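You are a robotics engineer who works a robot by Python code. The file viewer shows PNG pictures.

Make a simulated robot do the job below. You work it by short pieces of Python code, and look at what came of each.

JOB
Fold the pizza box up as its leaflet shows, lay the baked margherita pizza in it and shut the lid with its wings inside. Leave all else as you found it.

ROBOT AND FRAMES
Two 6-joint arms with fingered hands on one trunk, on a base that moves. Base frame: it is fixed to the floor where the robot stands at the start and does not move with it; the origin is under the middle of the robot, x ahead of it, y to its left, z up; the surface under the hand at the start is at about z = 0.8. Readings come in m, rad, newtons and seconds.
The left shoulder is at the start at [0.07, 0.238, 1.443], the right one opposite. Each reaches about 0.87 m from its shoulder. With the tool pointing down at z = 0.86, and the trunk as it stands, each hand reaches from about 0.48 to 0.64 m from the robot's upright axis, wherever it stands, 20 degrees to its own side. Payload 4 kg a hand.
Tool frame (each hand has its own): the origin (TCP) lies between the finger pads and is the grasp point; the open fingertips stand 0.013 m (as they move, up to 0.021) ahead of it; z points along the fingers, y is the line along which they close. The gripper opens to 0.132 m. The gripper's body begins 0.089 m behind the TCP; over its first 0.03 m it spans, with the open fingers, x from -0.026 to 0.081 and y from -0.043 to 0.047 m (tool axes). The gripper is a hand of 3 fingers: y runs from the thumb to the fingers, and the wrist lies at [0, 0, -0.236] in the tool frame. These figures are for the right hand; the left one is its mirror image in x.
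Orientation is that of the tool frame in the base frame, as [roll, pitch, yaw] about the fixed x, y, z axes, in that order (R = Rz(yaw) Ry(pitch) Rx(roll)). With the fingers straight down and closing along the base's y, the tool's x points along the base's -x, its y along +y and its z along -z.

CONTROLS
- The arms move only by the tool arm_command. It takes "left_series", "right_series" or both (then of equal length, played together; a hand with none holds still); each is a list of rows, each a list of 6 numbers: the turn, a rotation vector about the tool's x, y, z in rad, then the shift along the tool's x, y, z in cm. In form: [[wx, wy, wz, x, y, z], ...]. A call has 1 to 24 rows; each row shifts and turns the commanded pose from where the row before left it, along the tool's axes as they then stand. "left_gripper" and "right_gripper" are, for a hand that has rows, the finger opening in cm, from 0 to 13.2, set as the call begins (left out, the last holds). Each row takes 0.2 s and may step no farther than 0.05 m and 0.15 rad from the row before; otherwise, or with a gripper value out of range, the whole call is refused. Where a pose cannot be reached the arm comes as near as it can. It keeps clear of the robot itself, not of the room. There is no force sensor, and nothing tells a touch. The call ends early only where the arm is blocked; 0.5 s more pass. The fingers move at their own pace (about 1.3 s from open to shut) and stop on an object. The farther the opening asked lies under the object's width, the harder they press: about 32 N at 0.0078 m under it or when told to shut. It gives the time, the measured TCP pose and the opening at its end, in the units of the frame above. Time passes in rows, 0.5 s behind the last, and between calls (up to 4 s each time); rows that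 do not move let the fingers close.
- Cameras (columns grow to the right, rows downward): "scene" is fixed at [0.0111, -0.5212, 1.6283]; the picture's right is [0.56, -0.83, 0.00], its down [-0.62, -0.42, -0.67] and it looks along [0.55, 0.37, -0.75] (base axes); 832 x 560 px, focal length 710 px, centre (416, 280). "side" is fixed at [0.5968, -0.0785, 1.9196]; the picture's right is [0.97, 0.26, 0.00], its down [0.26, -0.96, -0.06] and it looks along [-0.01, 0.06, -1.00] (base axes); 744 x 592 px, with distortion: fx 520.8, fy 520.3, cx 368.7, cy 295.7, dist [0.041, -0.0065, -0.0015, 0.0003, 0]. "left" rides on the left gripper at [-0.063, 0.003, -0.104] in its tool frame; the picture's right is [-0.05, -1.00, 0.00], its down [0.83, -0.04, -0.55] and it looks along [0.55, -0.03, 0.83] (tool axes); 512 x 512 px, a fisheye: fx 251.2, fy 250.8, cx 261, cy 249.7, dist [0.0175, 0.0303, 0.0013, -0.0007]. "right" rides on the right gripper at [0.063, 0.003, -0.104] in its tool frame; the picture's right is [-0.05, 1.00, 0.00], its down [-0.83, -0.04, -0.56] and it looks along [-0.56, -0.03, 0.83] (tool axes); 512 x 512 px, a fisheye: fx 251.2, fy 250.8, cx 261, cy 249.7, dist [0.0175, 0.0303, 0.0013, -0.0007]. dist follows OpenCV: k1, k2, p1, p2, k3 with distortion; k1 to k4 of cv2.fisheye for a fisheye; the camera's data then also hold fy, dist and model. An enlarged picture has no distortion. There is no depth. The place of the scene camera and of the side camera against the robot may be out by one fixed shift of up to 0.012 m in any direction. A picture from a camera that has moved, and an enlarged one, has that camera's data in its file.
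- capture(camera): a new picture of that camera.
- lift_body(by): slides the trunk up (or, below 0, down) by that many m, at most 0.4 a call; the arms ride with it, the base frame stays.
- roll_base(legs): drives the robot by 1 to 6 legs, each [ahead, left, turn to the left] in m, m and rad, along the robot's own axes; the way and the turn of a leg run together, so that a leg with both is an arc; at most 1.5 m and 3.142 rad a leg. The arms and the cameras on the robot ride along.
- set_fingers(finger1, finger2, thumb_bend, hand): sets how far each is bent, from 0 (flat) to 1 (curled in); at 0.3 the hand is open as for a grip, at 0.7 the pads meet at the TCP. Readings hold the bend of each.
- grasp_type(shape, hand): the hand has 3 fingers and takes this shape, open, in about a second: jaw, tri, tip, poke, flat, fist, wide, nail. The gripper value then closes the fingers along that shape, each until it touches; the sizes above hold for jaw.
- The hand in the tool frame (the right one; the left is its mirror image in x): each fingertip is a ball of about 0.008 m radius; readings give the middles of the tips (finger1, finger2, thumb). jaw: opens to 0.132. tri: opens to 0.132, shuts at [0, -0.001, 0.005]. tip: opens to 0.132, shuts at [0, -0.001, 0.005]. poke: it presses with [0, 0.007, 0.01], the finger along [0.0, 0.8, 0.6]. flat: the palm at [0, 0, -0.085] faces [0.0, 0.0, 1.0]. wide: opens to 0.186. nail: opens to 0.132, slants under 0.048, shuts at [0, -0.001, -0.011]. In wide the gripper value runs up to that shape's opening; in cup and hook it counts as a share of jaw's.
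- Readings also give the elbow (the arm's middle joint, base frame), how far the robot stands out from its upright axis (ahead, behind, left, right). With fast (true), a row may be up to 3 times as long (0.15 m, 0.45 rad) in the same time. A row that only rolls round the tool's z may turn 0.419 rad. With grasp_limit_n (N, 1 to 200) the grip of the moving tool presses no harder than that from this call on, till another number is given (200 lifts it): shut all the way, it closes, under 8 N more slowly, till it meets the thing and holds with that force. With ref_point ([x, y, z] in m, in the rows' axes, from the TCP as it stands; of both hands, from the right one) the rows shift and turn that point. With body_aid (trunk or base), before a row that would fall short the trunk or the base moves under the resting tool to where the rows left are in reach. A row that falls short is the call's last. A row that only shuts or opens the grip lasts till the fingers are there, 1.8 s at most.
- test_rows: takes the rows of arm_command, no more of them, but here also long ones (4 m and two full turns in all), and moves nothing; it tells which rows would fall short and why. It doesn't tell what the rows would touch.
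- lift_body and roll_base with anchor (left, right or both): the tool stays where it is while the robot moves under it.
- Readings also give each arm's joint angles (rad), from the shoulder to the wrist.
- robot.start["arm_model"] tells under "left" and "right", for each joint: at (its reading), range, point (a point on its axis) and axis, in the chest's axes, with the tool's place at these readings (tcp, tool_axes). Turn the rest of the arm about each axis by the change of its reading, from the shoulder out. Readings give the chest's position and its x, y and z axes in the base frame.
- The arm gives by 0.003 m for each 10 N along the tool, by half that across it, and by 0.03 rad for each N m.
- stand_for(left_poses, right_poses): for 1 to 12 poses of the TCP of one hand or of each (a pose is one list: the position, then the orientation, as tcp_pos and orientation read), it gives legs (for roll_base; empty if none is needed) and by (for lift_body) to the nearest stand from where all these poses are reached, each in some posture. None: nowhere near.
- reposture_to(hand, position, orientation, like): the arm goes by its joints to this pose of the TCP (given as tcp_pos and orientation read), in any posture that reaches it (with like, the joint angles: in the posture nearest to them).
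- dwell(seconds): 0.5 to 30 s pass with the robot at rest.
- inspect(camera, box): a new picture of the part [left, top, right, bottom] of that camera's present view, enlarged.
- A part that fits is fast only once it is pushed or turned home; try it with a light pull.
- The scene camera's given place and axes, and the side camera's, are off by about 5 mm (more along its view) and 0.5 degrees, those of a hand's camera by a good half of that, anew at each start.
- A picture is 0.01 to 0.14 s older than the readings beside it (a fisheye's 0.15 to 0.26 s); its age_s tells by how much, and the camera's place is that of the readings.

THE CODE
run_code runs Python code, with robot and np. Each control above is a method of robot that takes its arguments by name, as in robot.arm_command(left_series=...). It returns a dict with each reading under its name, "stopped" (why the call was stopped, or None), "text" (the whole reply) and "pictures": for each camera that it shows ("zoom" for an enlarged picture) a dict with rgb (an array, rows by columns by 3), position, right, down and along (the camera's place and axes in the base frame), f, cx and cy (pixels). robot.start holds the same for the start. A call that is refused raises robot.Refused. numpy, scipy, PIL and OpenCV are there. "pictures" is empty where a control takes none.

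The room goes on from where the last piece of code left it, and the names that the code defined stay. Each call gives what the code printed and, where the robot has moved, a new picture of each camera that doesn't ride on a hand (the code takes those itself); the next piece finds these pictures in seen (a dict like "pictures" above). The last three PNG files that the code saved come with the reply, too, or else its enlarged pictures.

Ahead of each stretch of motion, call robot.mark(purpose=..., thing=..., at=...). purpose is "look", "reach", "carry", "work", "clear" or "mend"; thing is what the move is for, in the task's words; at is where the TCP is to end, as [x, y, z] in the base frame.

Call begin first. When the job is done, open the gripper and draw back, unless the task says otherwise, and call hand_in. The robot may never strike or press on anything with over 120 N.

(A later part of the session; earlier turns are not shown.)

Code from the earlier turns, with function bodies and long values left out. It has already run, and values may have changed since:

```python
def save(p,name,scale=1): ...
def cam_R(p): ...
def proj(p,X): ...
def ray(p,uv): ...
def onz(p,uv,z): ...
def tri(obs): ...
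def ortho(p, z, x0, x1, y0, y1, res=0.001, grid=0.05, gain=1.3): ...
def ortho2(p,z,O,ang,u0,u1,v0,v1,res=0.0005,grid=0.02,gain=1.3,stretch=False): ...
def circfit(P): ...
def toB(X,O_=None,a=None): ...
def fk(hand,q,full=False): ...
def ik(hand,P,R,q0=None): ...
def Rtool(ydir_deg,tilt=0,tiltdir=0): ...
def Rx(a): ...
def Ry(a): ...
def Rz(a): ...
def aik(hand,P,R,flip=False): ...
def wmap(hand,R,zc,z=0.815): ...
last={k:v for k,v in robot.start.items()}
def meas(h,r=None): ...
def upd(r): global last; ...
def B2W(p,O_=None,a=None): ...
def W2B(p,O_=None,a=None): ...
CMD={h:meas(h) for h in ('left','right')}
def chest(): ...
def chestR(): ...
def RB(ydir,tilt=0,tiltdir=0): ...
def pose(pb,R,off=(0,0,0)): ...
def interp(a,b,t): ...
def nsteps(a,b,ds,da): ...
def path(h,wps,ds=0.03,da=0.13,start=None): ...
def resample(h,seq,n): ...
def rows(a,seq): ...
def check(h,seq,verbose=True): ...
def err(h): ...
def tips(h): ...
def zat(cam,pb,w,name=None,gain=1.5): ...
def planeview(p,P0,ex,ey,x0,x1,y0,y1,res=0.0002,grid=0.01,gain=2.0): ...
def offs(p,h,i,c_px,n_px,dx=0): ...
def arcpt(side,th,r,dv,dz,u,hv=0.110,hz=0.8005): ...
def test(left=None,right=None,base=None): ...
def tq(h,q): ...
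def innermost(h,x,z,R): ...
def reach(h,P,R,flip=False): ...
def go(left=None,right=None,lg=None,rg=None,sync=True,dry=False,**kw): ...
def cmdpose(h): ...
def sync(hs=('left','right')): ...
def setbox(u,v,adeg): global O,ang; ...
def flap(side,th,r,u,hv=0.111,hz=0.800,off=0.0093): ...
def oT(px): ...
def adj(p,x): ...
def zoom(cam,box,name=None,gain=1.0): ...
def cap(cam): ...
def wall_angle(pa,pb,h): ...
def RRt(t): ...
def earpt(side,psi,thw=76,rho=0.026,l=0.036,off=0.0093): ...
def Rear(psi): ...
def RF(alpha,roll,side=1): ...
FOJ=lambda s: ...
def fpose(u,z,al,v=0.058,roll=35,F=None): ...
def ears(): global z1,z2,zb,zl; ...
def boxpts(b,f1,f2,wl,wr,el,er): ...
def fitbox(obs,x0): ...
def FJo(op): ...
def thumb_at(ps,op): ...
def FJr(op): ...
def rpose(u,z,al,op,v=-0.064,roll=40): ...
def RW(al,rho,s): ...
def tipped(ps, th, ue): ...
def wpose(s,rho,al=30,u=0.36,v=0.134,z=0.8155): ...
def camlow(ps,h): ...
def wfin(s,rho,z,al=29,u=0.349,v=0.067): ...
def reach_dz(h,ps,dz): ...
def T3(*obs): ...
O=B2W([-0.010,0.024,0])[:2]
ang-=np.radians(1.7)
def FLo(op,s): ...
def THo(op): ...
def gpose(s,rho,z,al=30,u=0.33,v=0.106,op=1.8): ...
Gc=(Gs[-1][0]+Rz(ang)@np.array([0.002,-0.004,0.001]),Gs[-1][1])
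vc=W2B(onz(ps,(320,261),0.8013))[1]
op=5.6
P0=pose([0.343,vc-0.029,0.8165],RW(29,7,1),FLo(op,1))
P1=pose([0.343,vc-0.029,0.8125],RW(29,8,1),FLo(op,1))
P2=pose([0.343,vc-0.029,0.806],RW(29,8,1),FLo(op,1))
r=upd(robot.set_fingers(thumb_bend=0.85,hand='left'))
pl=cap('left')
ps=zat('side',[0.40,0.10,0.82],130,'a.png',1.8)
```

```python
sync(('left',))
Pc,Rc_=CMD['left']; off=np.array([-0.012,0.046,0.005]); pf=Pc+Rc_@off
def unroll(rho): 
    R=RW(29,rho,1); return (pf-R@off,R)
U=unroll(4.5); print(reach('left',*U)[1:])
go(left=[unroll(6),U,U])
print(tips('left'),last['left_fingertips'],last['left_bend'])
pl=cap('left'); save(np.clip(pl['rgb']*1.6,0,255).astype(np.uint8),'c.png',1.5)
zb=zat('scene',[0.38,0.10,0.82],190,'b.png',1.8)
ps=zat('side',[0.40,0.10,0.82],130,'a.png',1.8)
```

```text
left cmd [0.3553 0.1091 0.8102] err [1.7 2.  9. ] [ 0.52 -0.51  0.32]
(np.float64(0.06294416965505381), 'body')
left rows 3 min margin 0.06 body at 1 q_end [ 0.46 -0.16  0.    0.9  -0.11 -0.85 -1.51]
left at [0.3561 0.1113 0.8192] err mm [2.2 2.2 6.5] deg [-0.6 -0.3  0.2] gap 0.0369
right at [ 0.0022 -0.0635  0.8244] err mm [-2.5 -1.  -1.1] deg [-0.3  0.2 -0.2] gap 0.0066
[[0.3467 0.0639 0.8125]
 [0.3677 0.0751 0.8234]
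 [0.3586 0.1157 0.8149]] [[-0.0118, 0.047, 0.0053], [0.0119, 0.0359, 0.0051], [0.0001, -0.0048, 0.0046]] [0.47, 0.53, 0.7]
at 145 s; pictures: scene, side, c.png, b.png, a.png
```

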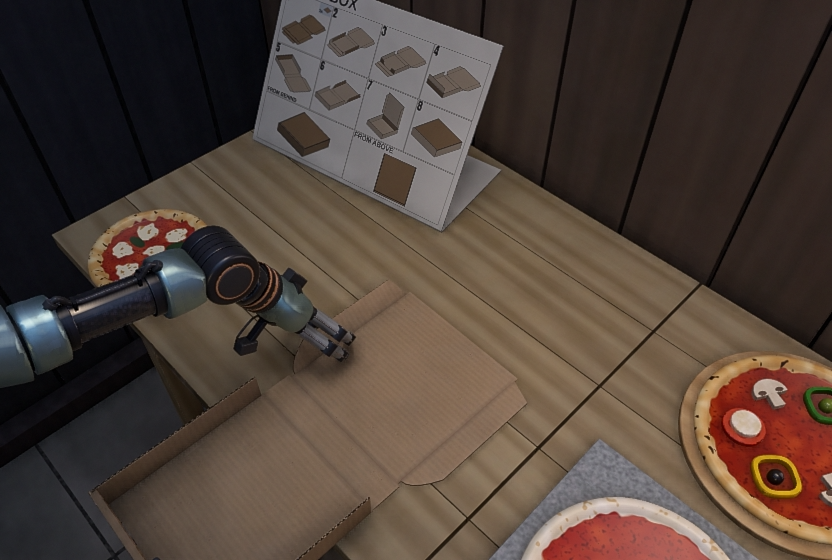

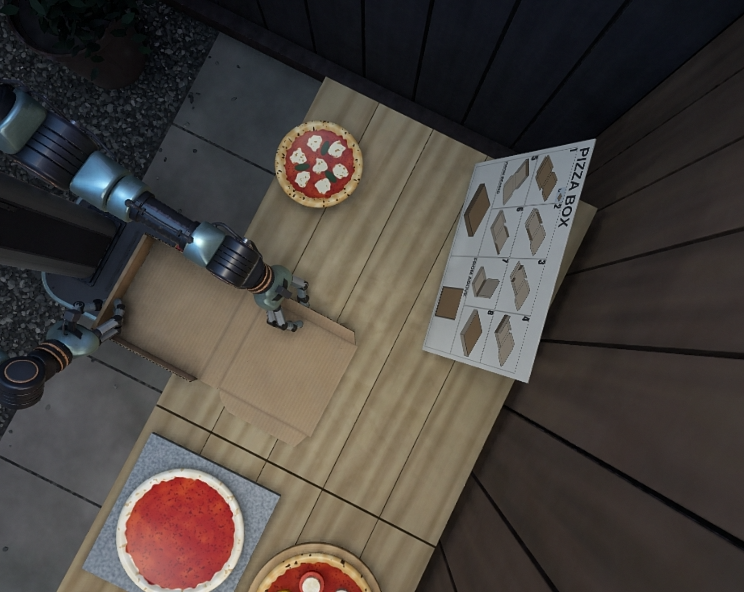

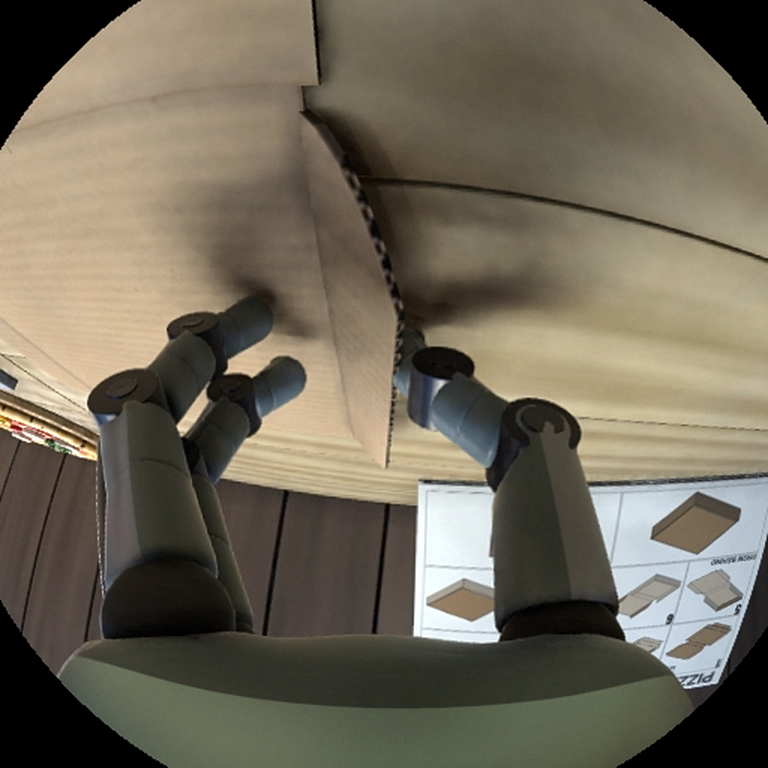

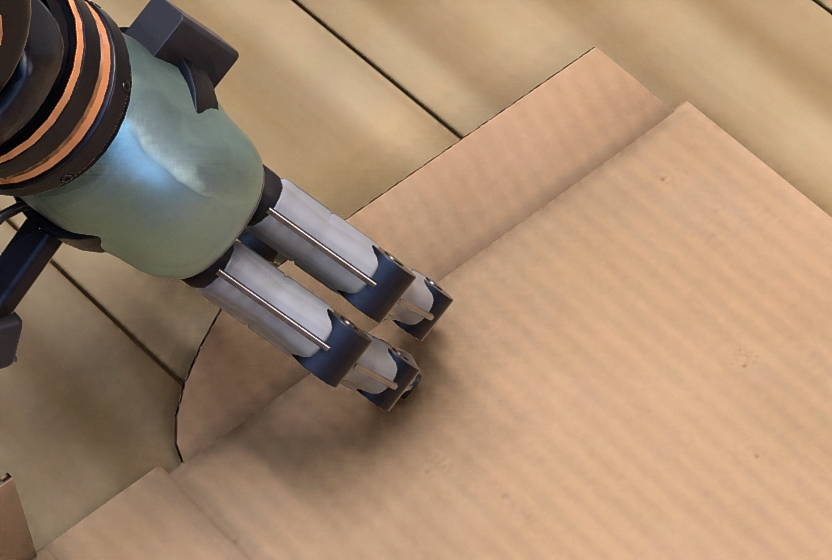

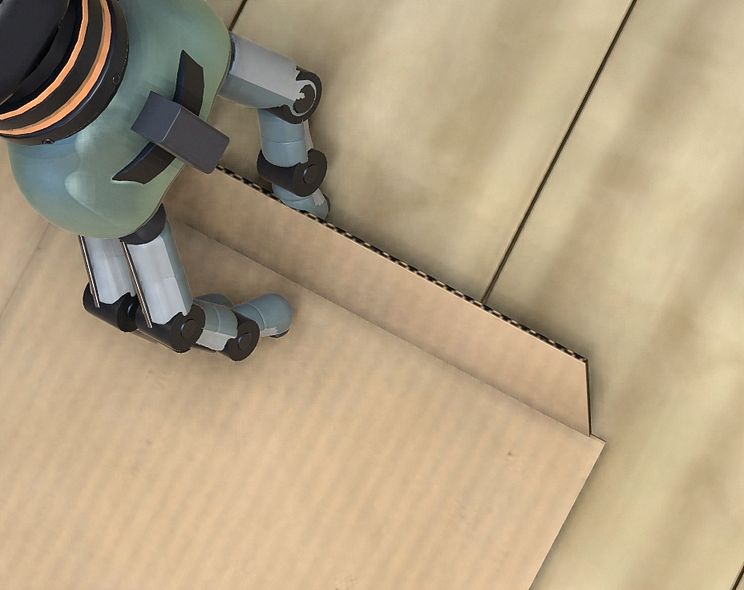

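```python
U=unroll(0); print(reach('left',*U)[1:])
go(left=[unroll(2.2),U])
print(tips('left'),last['left_fingertips'],last['left_bend'])
r=upd(robot.set_fingers(thumb_bend=0.92,hand='left'))
print(tips('left'),last['left_fingertips'],last['left_bend'],err('left'))
pl=cap('left'); save(np.clip(pl['rgb']*1.6,0,255).astype(np.uint8),'c.png',1.5)
zb=zat('scene',[0.38,0.10,0.82],190,'b.png',1.8)
ps=zat('side',[0.40,0.10,0.82],130,'a.png',1.8)
```

```text
(np.float64(0.021290334918573663), 'body')
left rows 2 min margin 0.02 body at 1 q_end [ 0.45 -0.2   0.    0.91 -0.26 -0.87 -1.41]
left at [0.3548 0.1097 0.8217] err mm [2.6 0.8 5.8] deg [-0.7 -0.3 -0.1] gap 0.0363
right at [ 0.0023 -0.0636  0.8243] err mm [-2.4 -1.1 -1.2] deg [-0.3  0.2 -0.3] gap 0.0066
[[0.3469 0.0657 0.8117]
 [0.3676 0.0738 0.8235]
 [0.3571 0.1144 0.8177]] [[-0.012, 0.0439, 0.0054], [0.0119, 0.0359, 0.0051], [0.0001, -0.0048, 0.0046]] [0.48, 0.53, 0.7]
[[0.3469 0.066  0.8115]
 [0.3676 0.0742 0.8233]
 [0.3543 0.11   0.8221]] [[-0.012, 0.0439, 0.0054], [0.0119, 0.0359, 0.0051], [-0.0001, 0.0001, -0.0009]] [0.47, 0.53, 0.76] (array([2.6496, 1.2534, 5.5071]), array([-0.8798, -0.2242, -0.0539]))
at 147 s; pictures: scene, side, c.png, b.png, a.png
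```

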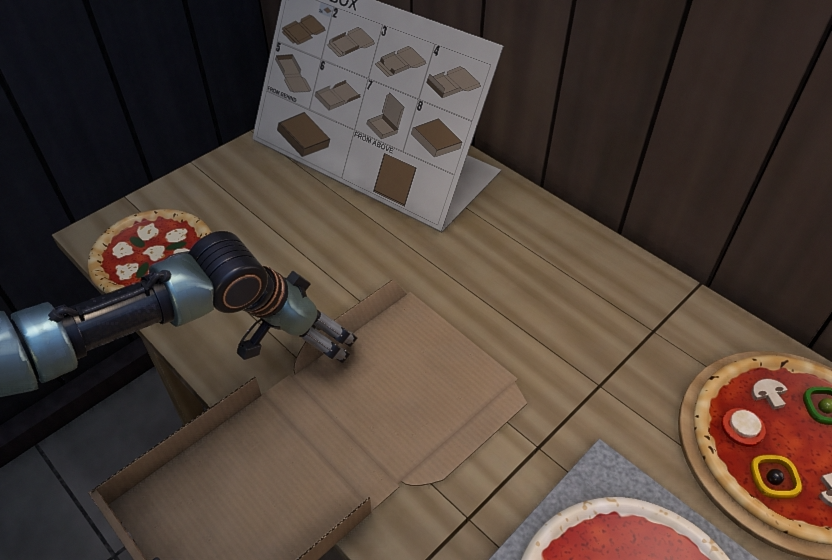

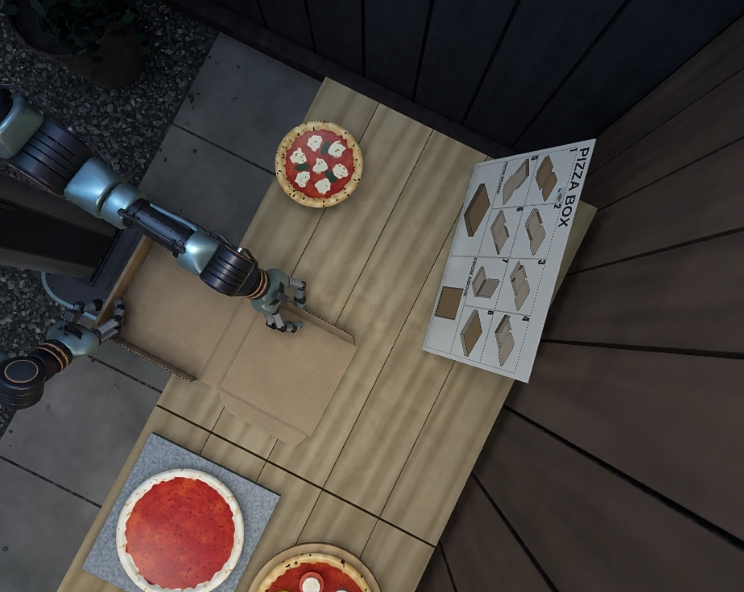

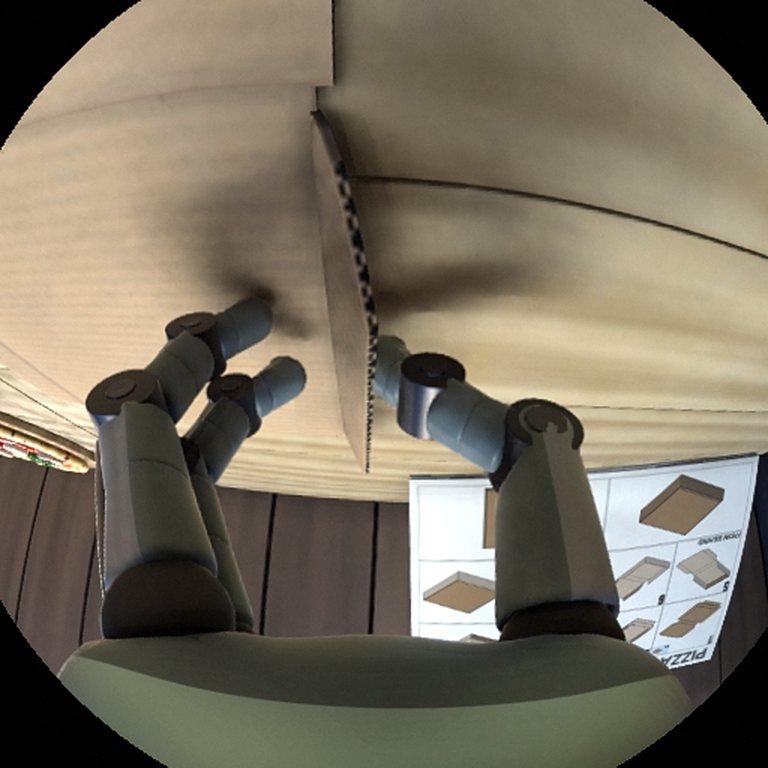

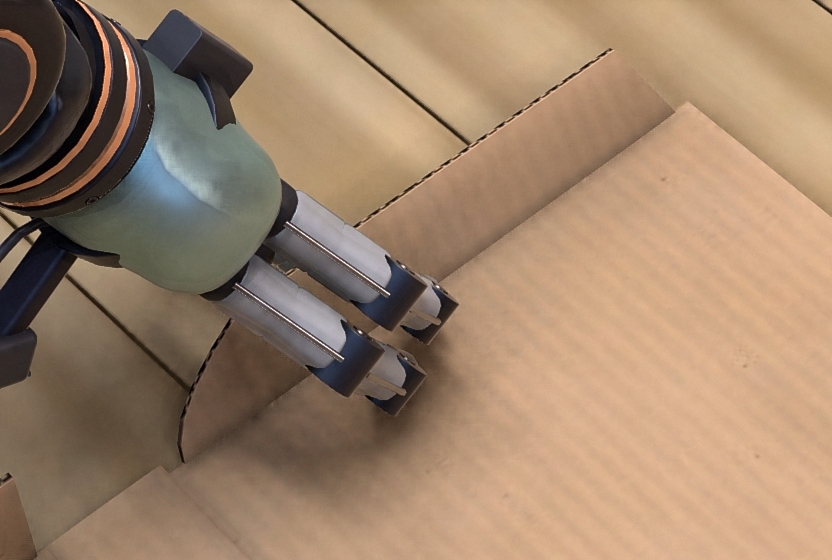

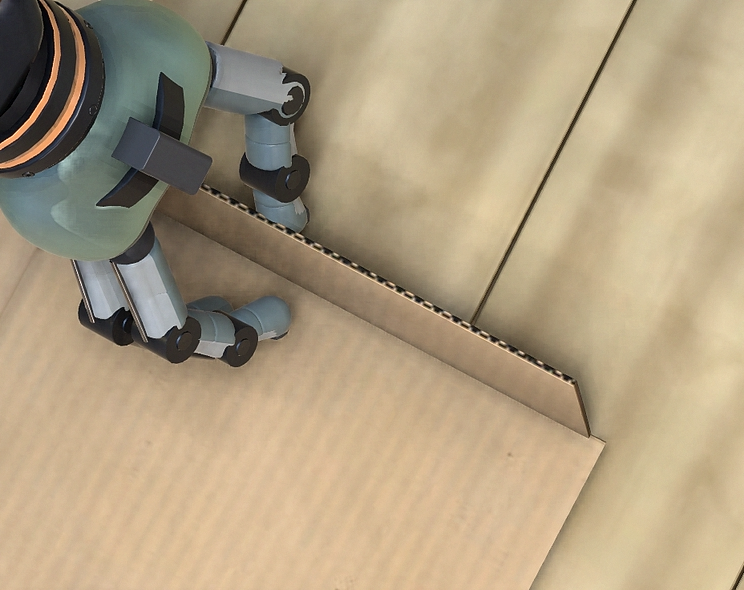

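```python
r=upd(robot.set_fingers(finger1=0.63,hand='left'))
print(tips('left'),last['left_fingertips'],last['left_bend'],err('left'))
pl=cap('left'); save(np.clip(pl['rgb']*1.6,0,255).astype(np.uint8),'c.png',1.5)
ps=zat('side',[0.40,0.10,0.82],130,'a.png',1.8)
```

```text
[[0.3476 0.0661 0.8131]
 [0.3679 0.0725 0.8256]
 [0.3551 0.1096 0.8231]] [[-0.012, 0.042, 0.0062], [0.0119, 0.0359, 0.0051], [0.0, -0.0012, 0.0004]] [0.49, 0.53, 0.75] (array([ 2.7873, -0.4528,  7.6071]), array([-1.178 , -0.3435,  0.1214]))
at 148 s; pictures: scene, side, c.png, a.png
```

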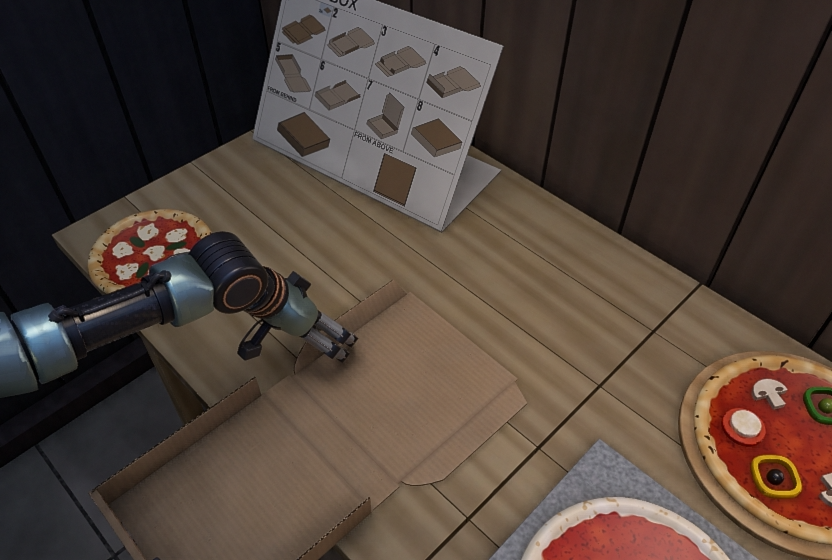

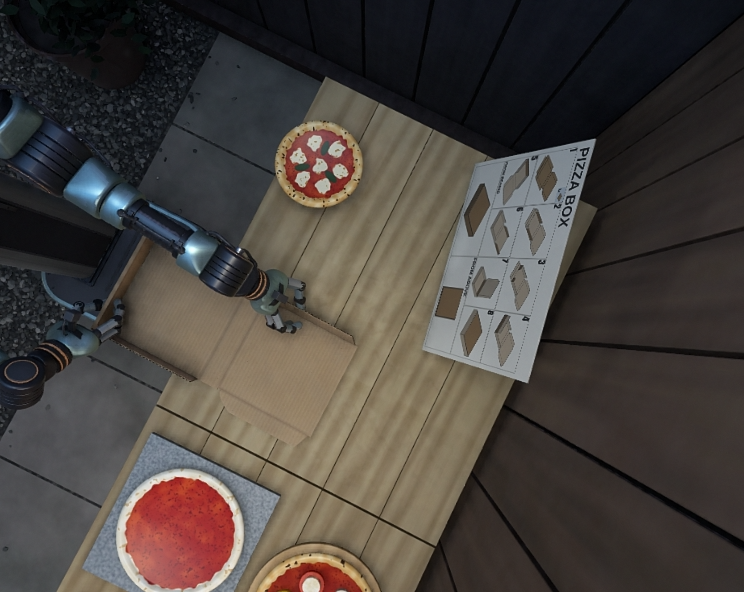

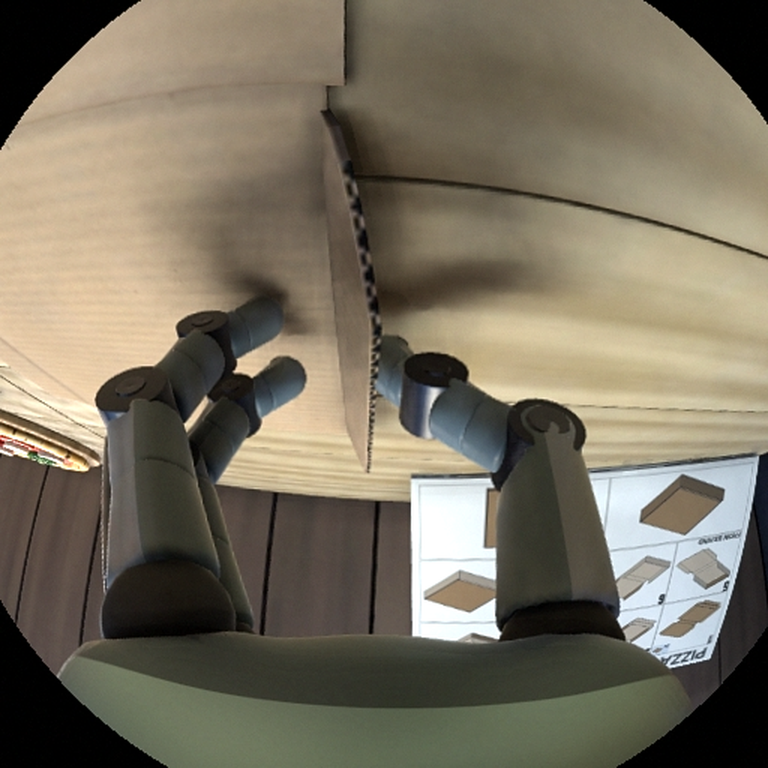

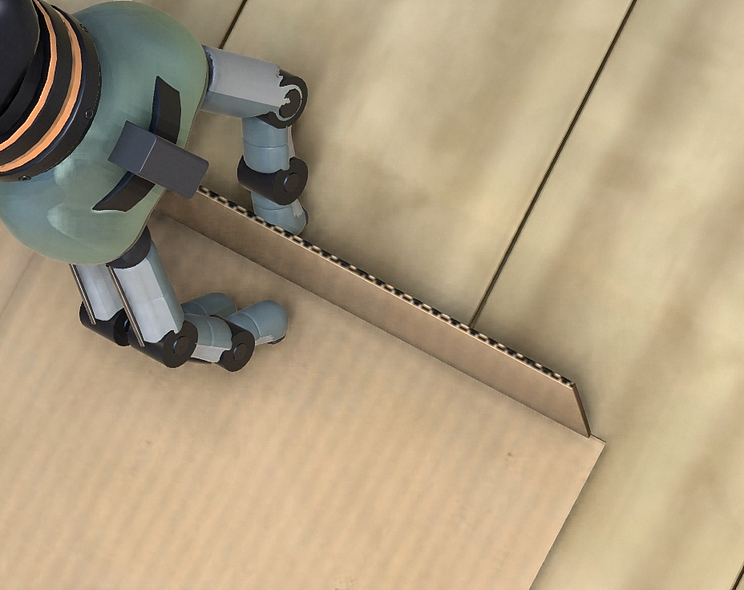

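```python
seq=[]
for i in range(1,7):
    t=i/6; R=RW(29,5*t,1); o=np.array([-0.012,0.046-0.021*t,0.005]); seq.append((pf+np.array([0,0,0.002*t])-R@o,R))
print([round(reach('left',*p)[1],3) for p in seq], W2B(seq[-1][0]))
robot.mark(purpose='work',thing='left wing of the lid',at=list(map(float,seq[-1][0])))
go(left=seq)
print(tips('left'),last['left_fingertips'],last['left_bend'])
pl=cap('left'); save(np.clip(pl['rgb']*1.6,0,255).astype(np.uint8),'c.png',1.5)
zb=zat('scene',[0.38,0.10,0.82],190,'b.png',1.8)
ps=zat('side',[0.40,0.10,0.82],130,'a.png',1.8)
```

```text
[np.float64(0.021), np.float64(0.022), np.float64(0.023), np.float64(0.023), np.float64(0.024), np.float64(0.024)] [0.3532 0.0882 0.816 ]
left rows 6 min margin 0.02 body at 0 q_end [ 0.45 -0.2   0.    0.91 -0.14 -0.86 -1.49]
left at [0.358  0.0898 0.8208] err mm [4.8 1.7 4.8] deg [-0.6 -0.5  0.2] gap 0.0221
right at [ 0.001  -0.0633  0.8235] err mm [-3.8 -0.8 -2. ] deg [-0.3  0.4 -0.4] gap 0.0067
[[0.3497 0.0552 0.8124]
 [0.3695 0.0537 0.8254]
 [0.358  0.09   0.8209]] [[-0.0117, 0.0341, 0.0065], [0.0119, 0.0359, 0.0051], [0.0, -0.0002, -0.0001]] [0.54, 0.53, 0.74]
at 150 s; pictures: scene, side, c.png, b.png, a.png
```

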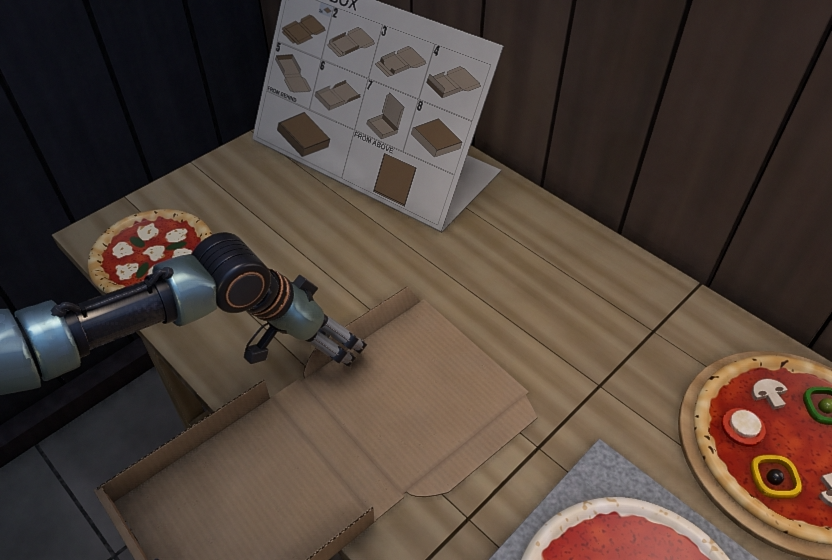

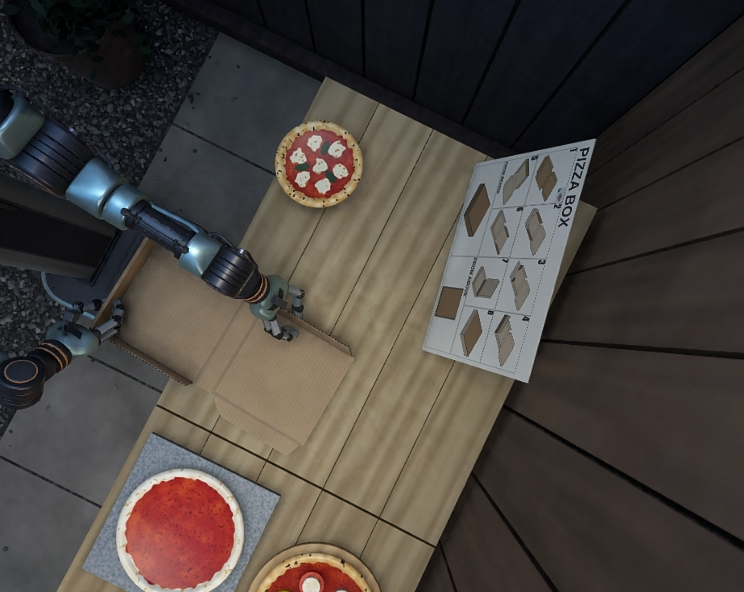

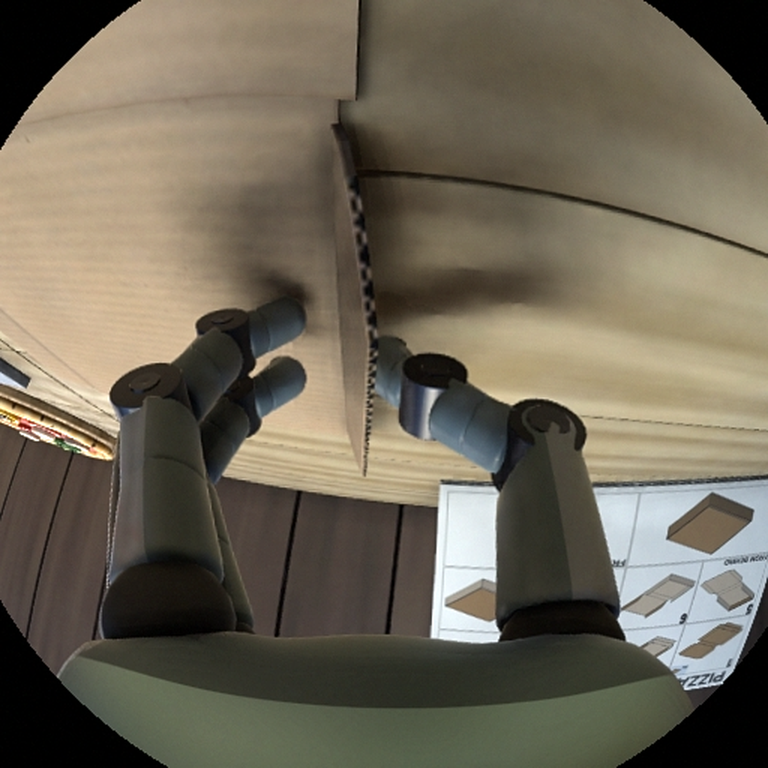

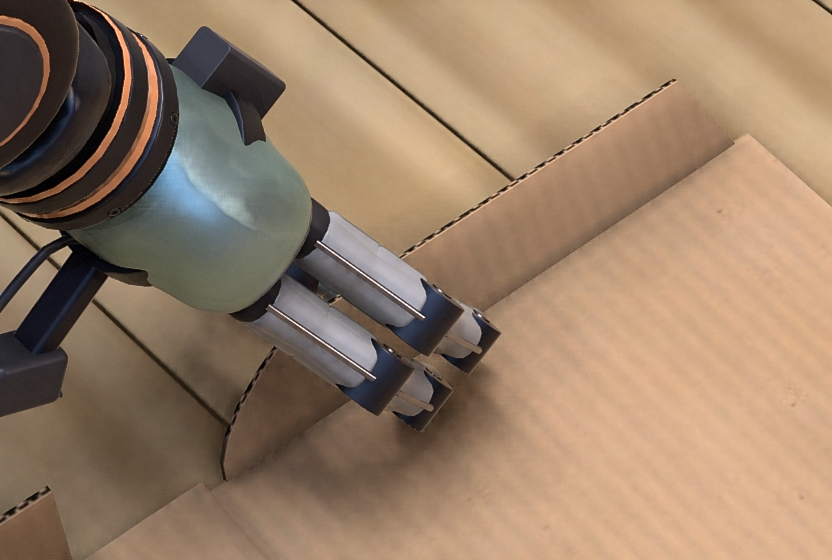

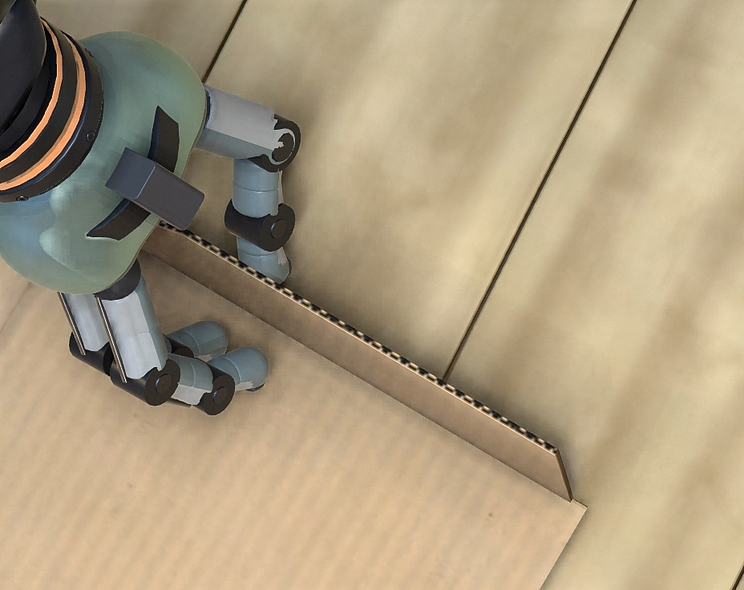

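```python
ps=zoom('side',[80,200,430,480])
a=ortho2(ps,0.8013,O,ang,0.2,0.53,-0.21,0.15,0.0005,0.02,1.8); b=ortho2(ps,0.843,O,ang,-0.04,0.29,-0.21,0.15,0.0005,0.02,1.8)
save(np.hstack([a,b[:a.shape[0]]]),'a.png')
```

```text
at 150 s; pictures: a.png
```

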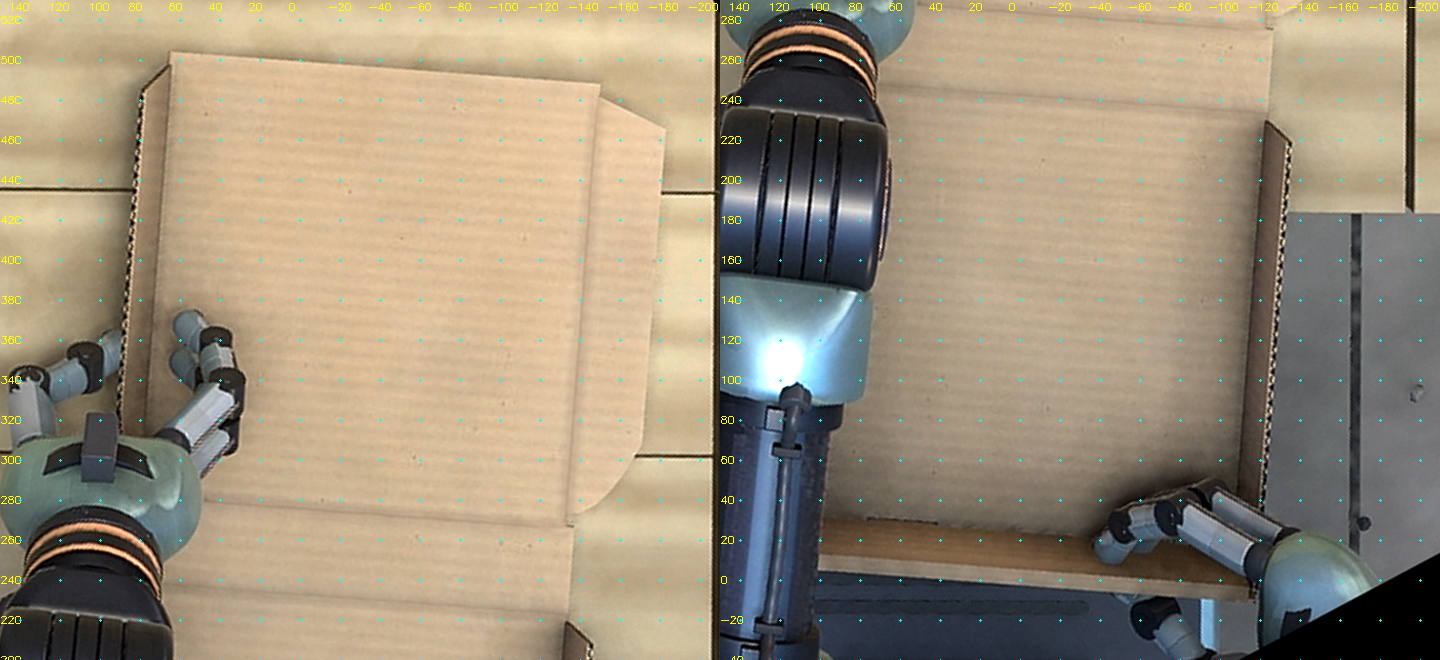

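```python
O=B2W([0.0004,-0.0058,0])[:2]; ang-=np.radians(4.27)
sync(('right',))
r0=(meas('right')[0],CMD['right'][1]); r1=(r0[0]+Rz(ang)@np.array([0.004,-0.008,0.058]),r0[1])
Pa=pose([0.356,-0.08,0.835],RW(29,7,-1),FLo(3.3,-1)); Pb=pose([0.356,-0.08,0.8135],RW(29,4,-1),FLo(3.3,-1)); Pc=pose([0.356,-0.08,0.805],RW(29,4,-1),FLo(3.3,-1))
rm=interp(r1,Pa,0.6); rm=(rm[0]+Rz(ang)@np.array([0,-0.035,0.035]),rm[1])
sr=[r0]+path('right',[r1+(0.025,),rm,Pa,Pb+(0.012,),Pc+(0.005,)],ds=0.035,da=0.14,start=r0)
print(len(sr),[round(reach('right',*p[:2])[1],2) for p in sr]); print([camlow(p,'right').round(3) for p in sr[-9:]])
robot.mark(purpose='reach',thing='lid, to hold it down',at=list(map(float,Pc[0])))
go(right=sr,rg=3.3)
print(tips('right'),last['right_fingertips'],tips('left'))
ps=zat('side',[0.38,0.0,0.82],220,'a.png',1.8)
```

```text
right cmd [ 0.0069 -0.0559  0.8237] err [-2.1 -1.3 -0.2] [-0.26  0.3  -0.38]
22 [np.float64(0.02), np.float64(0.02), np.float64(0.02), np.float64(0.02), np.float64(0.01), np.float64(0.0), np.float64(-0.0), np.float64(-0.01), np.float64(-0.01), np.float64(-0.01), np.float64(-0.01), np.float64(-0.01), np.float64(-0.02), np.float64(-0.03), np.float64(-0.04), np.float64(-0.04), np.float64(-0.02), np.float64(0.01), np.float64(0.0), np.float64(0.0), np.float64(0.01), np.float64(0.01)]
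[array([ 0.168, -0.116,  0.937]), array([ 0.187, -0.118,  0.921]), array([ 0.208, -0.121,  0.905]), array([ 0.23 , -0.125,  0.89 ]), array([ 0.253, -0.13 ,  0.874]), array([ 0.253, -0.127,  0.864]), array([ 0.252, -0.125,  0.855]), array([ 0.252, -0.125,  0.851]), array([ 0.252, -0.125,  0.846])]
right rows 22 min margin -0.04 body at 15 q_end [ 0.47 -0.22  0.    0.86 -0.25 -0.84 -1.34]
right hand would fall short: row 4, 5, 15, 16, 17, 18, 19, 20, 21, 22 (row 4: the arm would meet the robot's body; short by 0.004 m and 0.0 rad; the last pose is in reach with the trunk moved by 0.05 m; with body_aid the robot looks for a place from which the rows are in reach)
right fingertips at the last pose, as now bent (base frame): [[0.395, -0.311, 0.804], [0.414, -0.319, 0.816], [0.4, -0.334, 0.809]]
Traceback (most recent call last):
  File "code126", line 9, in <module>
    go(right=sr,rg=3.3)
    ~~^^^^^^^^^^^^^^^^^
  File "code32", line 12, in go
    if not dry: raise Exception('not in reach')
                ^^^^^^^^^^^^^^^^^^^^^^^^^^^^^^^
Exception: not in reach
at 150 s; pictures: scene, side
```

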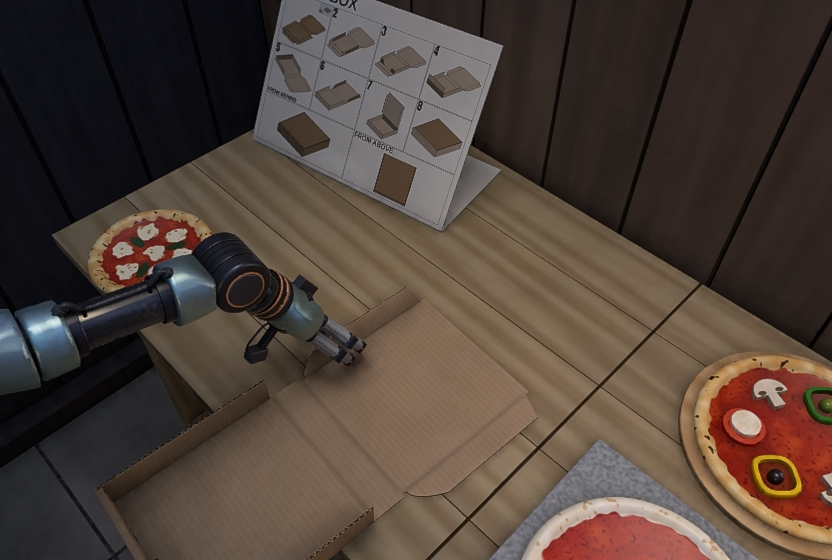

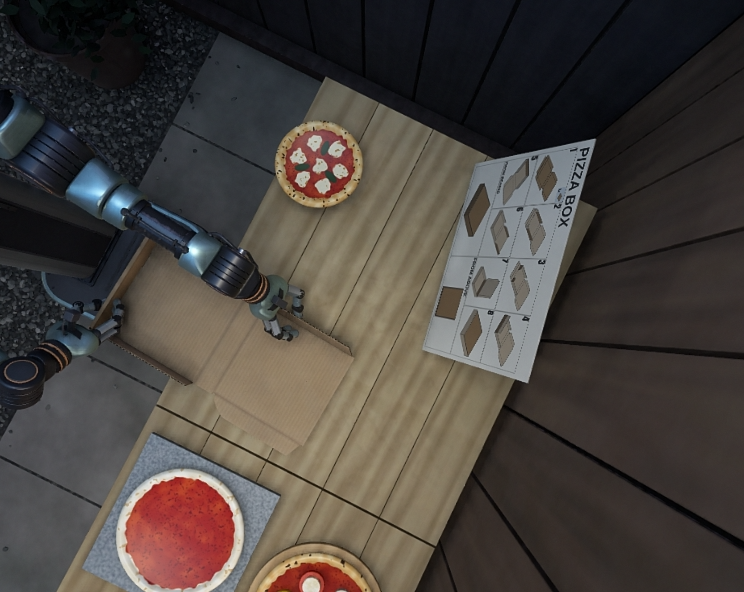

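```python
def RWy(al,rho,s,yaw=0): return Rz(np.radians(-s*yaw))@RW(al,rho,s)
r1=(r0[0]+Rz(ang)@np.array([0.004,-0.020,0.058]),Rz(ang)@Rx(np.radians(3))@Rz(-ang)@r0[1])
Pa=pose([0.356,-0.083,0.835],RWy(29,9,-1,14),FLo(3.3,-1)); Pb=pose([0.356,-0.083,0.8135],RWy(29,4,-1,14),FLo(3.3,-1)); Pc=pose([0.356,-0.083,0.805],RWy(29,4,-1,14),FLo(3.3,-1))
rm=interp(r1,Pa,0.6); rm=(rm[0]+Rz(ang)@np.array([0,-0.05,0.03]),rm[1])
sr=[r0]+path('right',[r1+(0.025,),rm,Pa,Pb+(0.012,),Pc+(0.005,)],ds=0.035,da=0.14,start=r0)
print(len(sr),[float(round(reach('right',*p[:2])[1],2)) for p in sr]); print([camlow(p,'right').round(3) for p in sr[-9:]])
robot.mark(purpose='reach',thing='lid, to hold it down',at=list(map(float,Pc[0])))
go(right=sr,rg=3.3)
print(tips('right'),last['right_fingertips'],tips('left'))
ps=zat('side',[0.38,0.0,0.82],220,'a.png',1.8)
```

```text
23 [0.02, 0.05, 0.08, 0.11, 0.12, 0.12, 0.12, 0.12, 0.12, 0.12, 0.12, 0.13, 0.13, 0.1, 0.08, 0.07, 0.07, 0.08, 0.1, 0.08, 0.07, 0.07, 0.08]
[array([ 0.173, -0.153,  0.931]), array([ 0.196, -0.154,  0.916]), array([ 0.219, -0.155,  0.901]), array([ 0.244, -0.157,  0.887]), array([ 0.27 , -0.159,  0.873]), array([ 0.268, -0.155,  0.864]), array([ 0.266, -0.152,  0.855]), array([ 0.266, -0.152,  0.851]), array([ 0.266, -0.152,  0.846])]
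right rows 23 min margin 0.02 body at 0 q_end [ 0.5  -0.16  0.    0.83 -0.01 -0.84 -1.71]
left at [0.346  0.1208 0.8208] err mm [1.2 0.8 4.8] deg [-0.8 -0.5  0.1] gap 0.021
right at [ 0.3713 -0.1011  0.8203] err mm [0.6 3.3 7. ] deg [ 0.6 -0.3  0.2] gap 0.0346
[[ 0.3561 -0.0797  0.8129]
 [ 0.3777 -0.0743  0.8236]
 [ 0.3802 -0.124   0.8152]] [[0.012, 0.0242, 0.0037], [-0.0126, 0.0241, 0.0053], [-0.0002, -0.0248, 0.004]] [[0.3403 0.0865 0.812 ]
 [0.3601 0.0856 0.8255]
 [0.346  0.121  0.8209]]
at 155 s; pictures: scene, side, a.png
```

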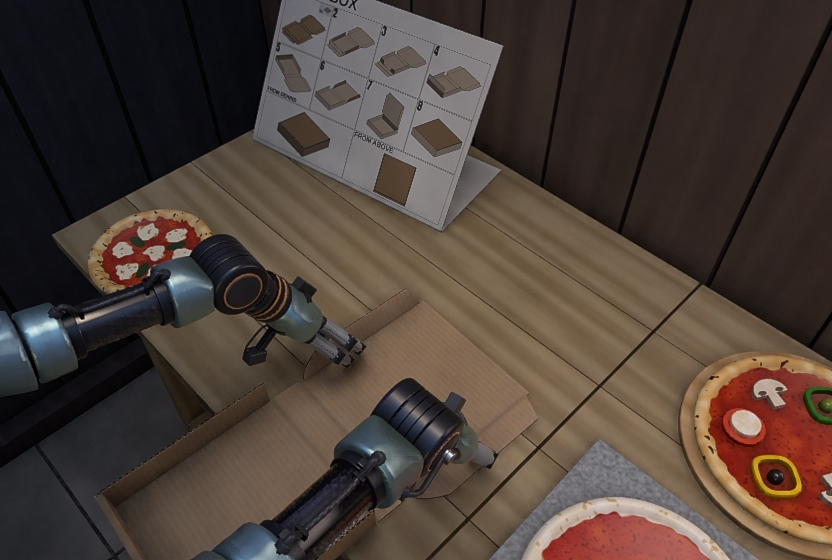

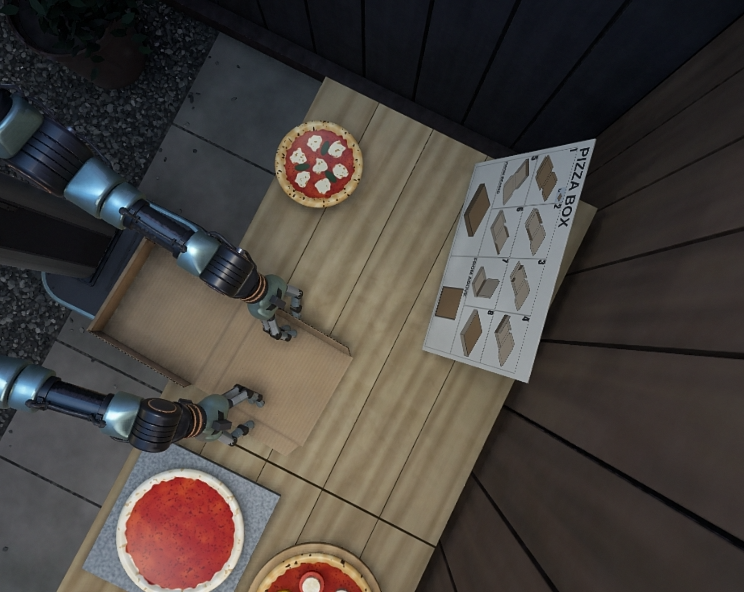

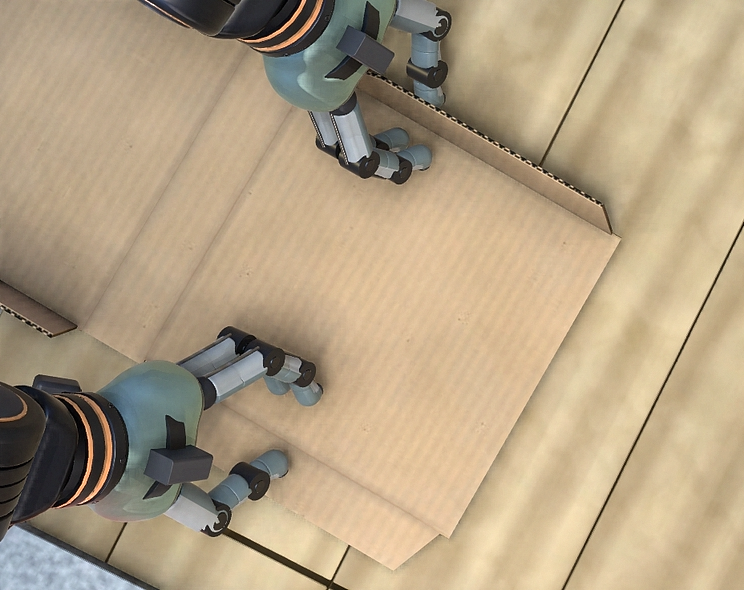

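```python
c0=CMD['left']
Le=pose([0.349,0.098,0.8205],RWy(29,6,1,8))
seq=[]
for i in range(1,8):
    t=i/7; p=interp(c0,Le,t); P=p[0].copy(); P[2]=c0[0][2]+(Le[0][2]-c0[0][2])*min(1,t*3); seq.append((P,p[1]))
print([float(round(reach('left',*p)[1],3)) for p in seq])
robot.mark(purpose='work',thing='left wing of the lid',at=list(map(float,Le[0])))
go(left=seq)
print(tips('left'),last['left_fingertips'],last['left_bend'],tips('right'))
pl=cap('left'); save(np.clip(pl['rgb']*1.6,0,255).astype(np.uint8),'c.png',1.5)
zb=zat('scene',[0.38,0.10,0.82],190,'b.png',1.8)
ps=zat('side',[0.38,0.0,0.82],220,'a.png',1.8)
```

```text
[0.029, 0.031, 0.035, 0.039, 0.044, 0.049, 0.054]
left rows 7 min margin 0.03 body at 0 q_end [ 0.5  -0.18  0.    0.85  0.03 -0.87 -1.78]
left at [0.3493 0.1044 0.8225] err mm [0.3 6.4 2. ] deg [ 0.4 -0.   0.2] gap 0.0075
right at [ 0.3717 -0.1052  0.8223] err mm [ 1.  -0.9  9. ] deg [ 0.3 -0.3  0.2] gap 0.0319
[[0.3382 0.0864 0.8136]
 [0.3553 0.0669 0.8269]
 [0.3471 0.1041 0.8239]] [[-0.0117, 0.0189, 0.0055], [0.0119, 0.0359, 0.0051], [-0.0012, 0.0008, -0.0022]] [0.63, 0.53, 0.75] [[ 0.3587 -0.0874  0.814 ]
 [ 0.3781 -0.0784  0.8254]
 [ 0.3806 -0.1282  0.8173]]
at 157 s; pictures: scene, side, c.png, b.png, a.png
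```

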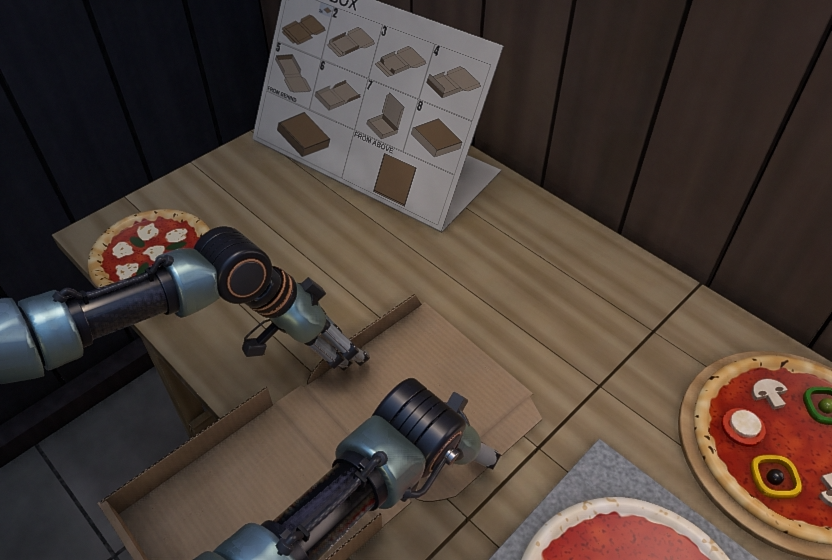

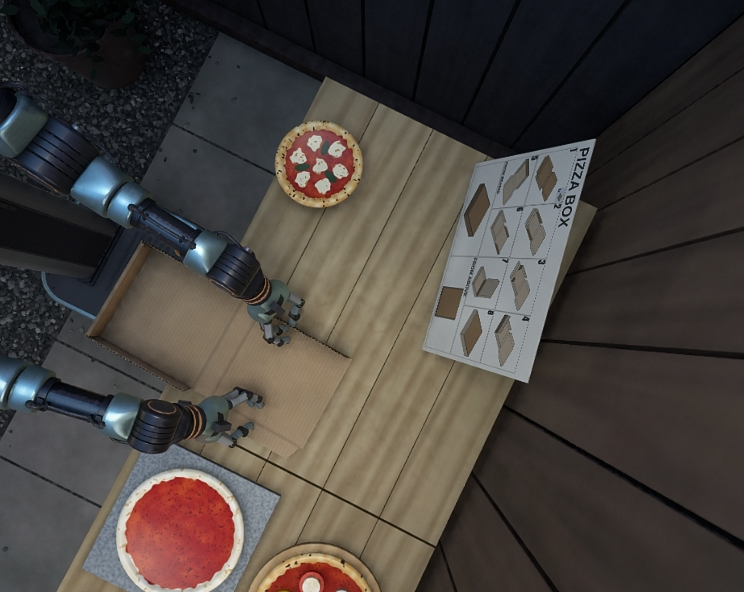

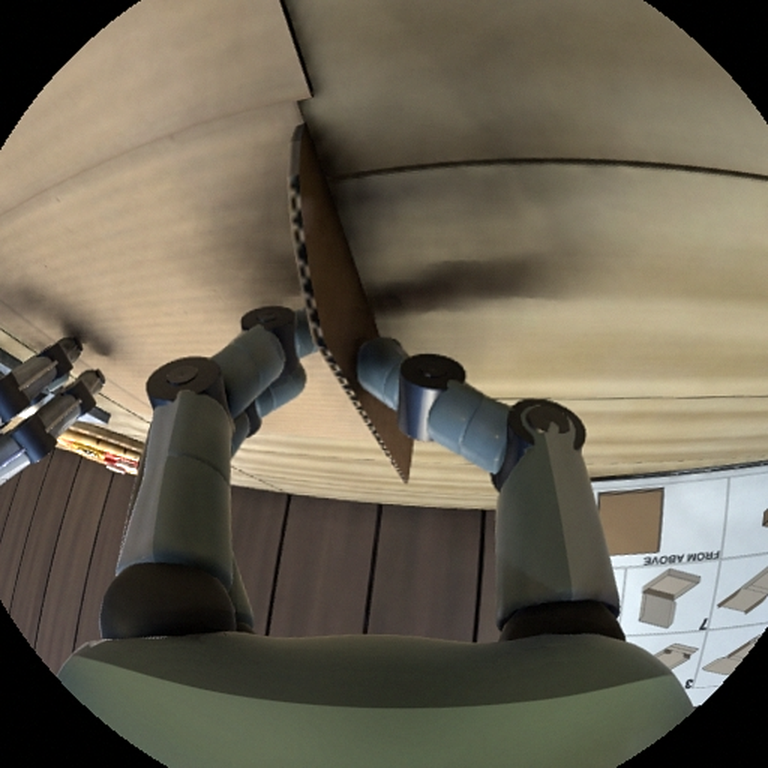

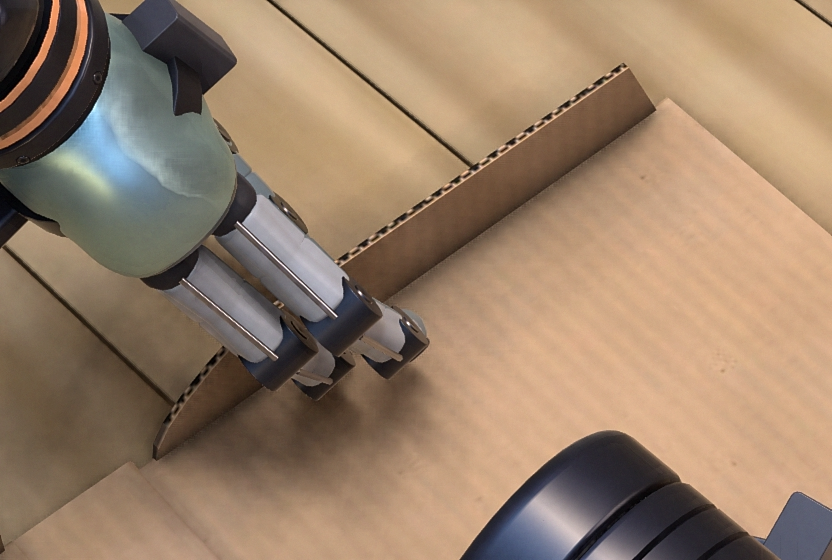

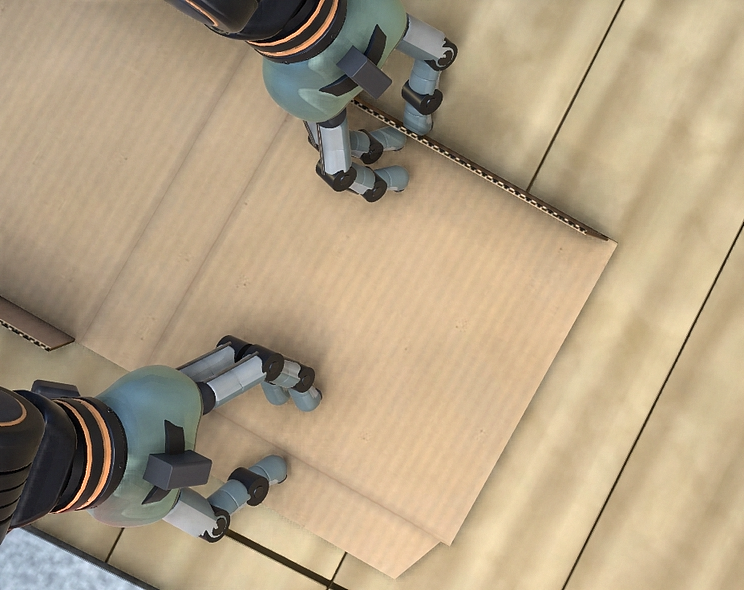

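```python
Le2=pose([0.349,0.0855,0.820],RWy(29,7,1,10))
robot.mark(purpose='work',thing='left wing of the lid',at=list(map(float,Le2[0])))
go(left=path('left',[Le2],ds=0.0035))
print(tips('left'),last['left_fingertips'],last['left_bend'],tips('right'))
pl=cap('left'); save(np.clip(pl['rgb']*1.6,0,255).astype(np.uint8),'c.png',1.5)
ps=zat('side',[0.38,0.0,0.82],220,'a.png',1.8)
```

```text
left rows 4 min margin 0.05 body at 3 q_end [ 0.52 -0.19  0.    0.82  0.07 -0.87 -1.83]
left at [0.3495 0.0937 0.8226] err mm [0.5 8.2 2.6] deg [ 0.5 -0.4  0.3] gap 0.0061
right at [ 0.3724 -0.1051  0.8213] err mm [ 1.7 -0.8  8. ] deg [ 0.1 -0.5  0.2] gap 0.0338
[[0.3381 0.0769 0.8135]
 [0.354  0.0562 0.8275]
 [0.3473 0.0936 0.824 ]] [[-0.0117, 0.018, 0.0059], [0.0119, 0.0359, 0.0051], [-0.0012, 0.0008, -0.0022]] [0.64, 0.53, 0.74] [[ 0.3579 -0.0838  0.8128]
 [ 0.3788 -0.0783  0.8244]
 [ 0.3813 -0.1281  0.8164]]
at 158 s; pictures: scene, side, c.png, a.png
```

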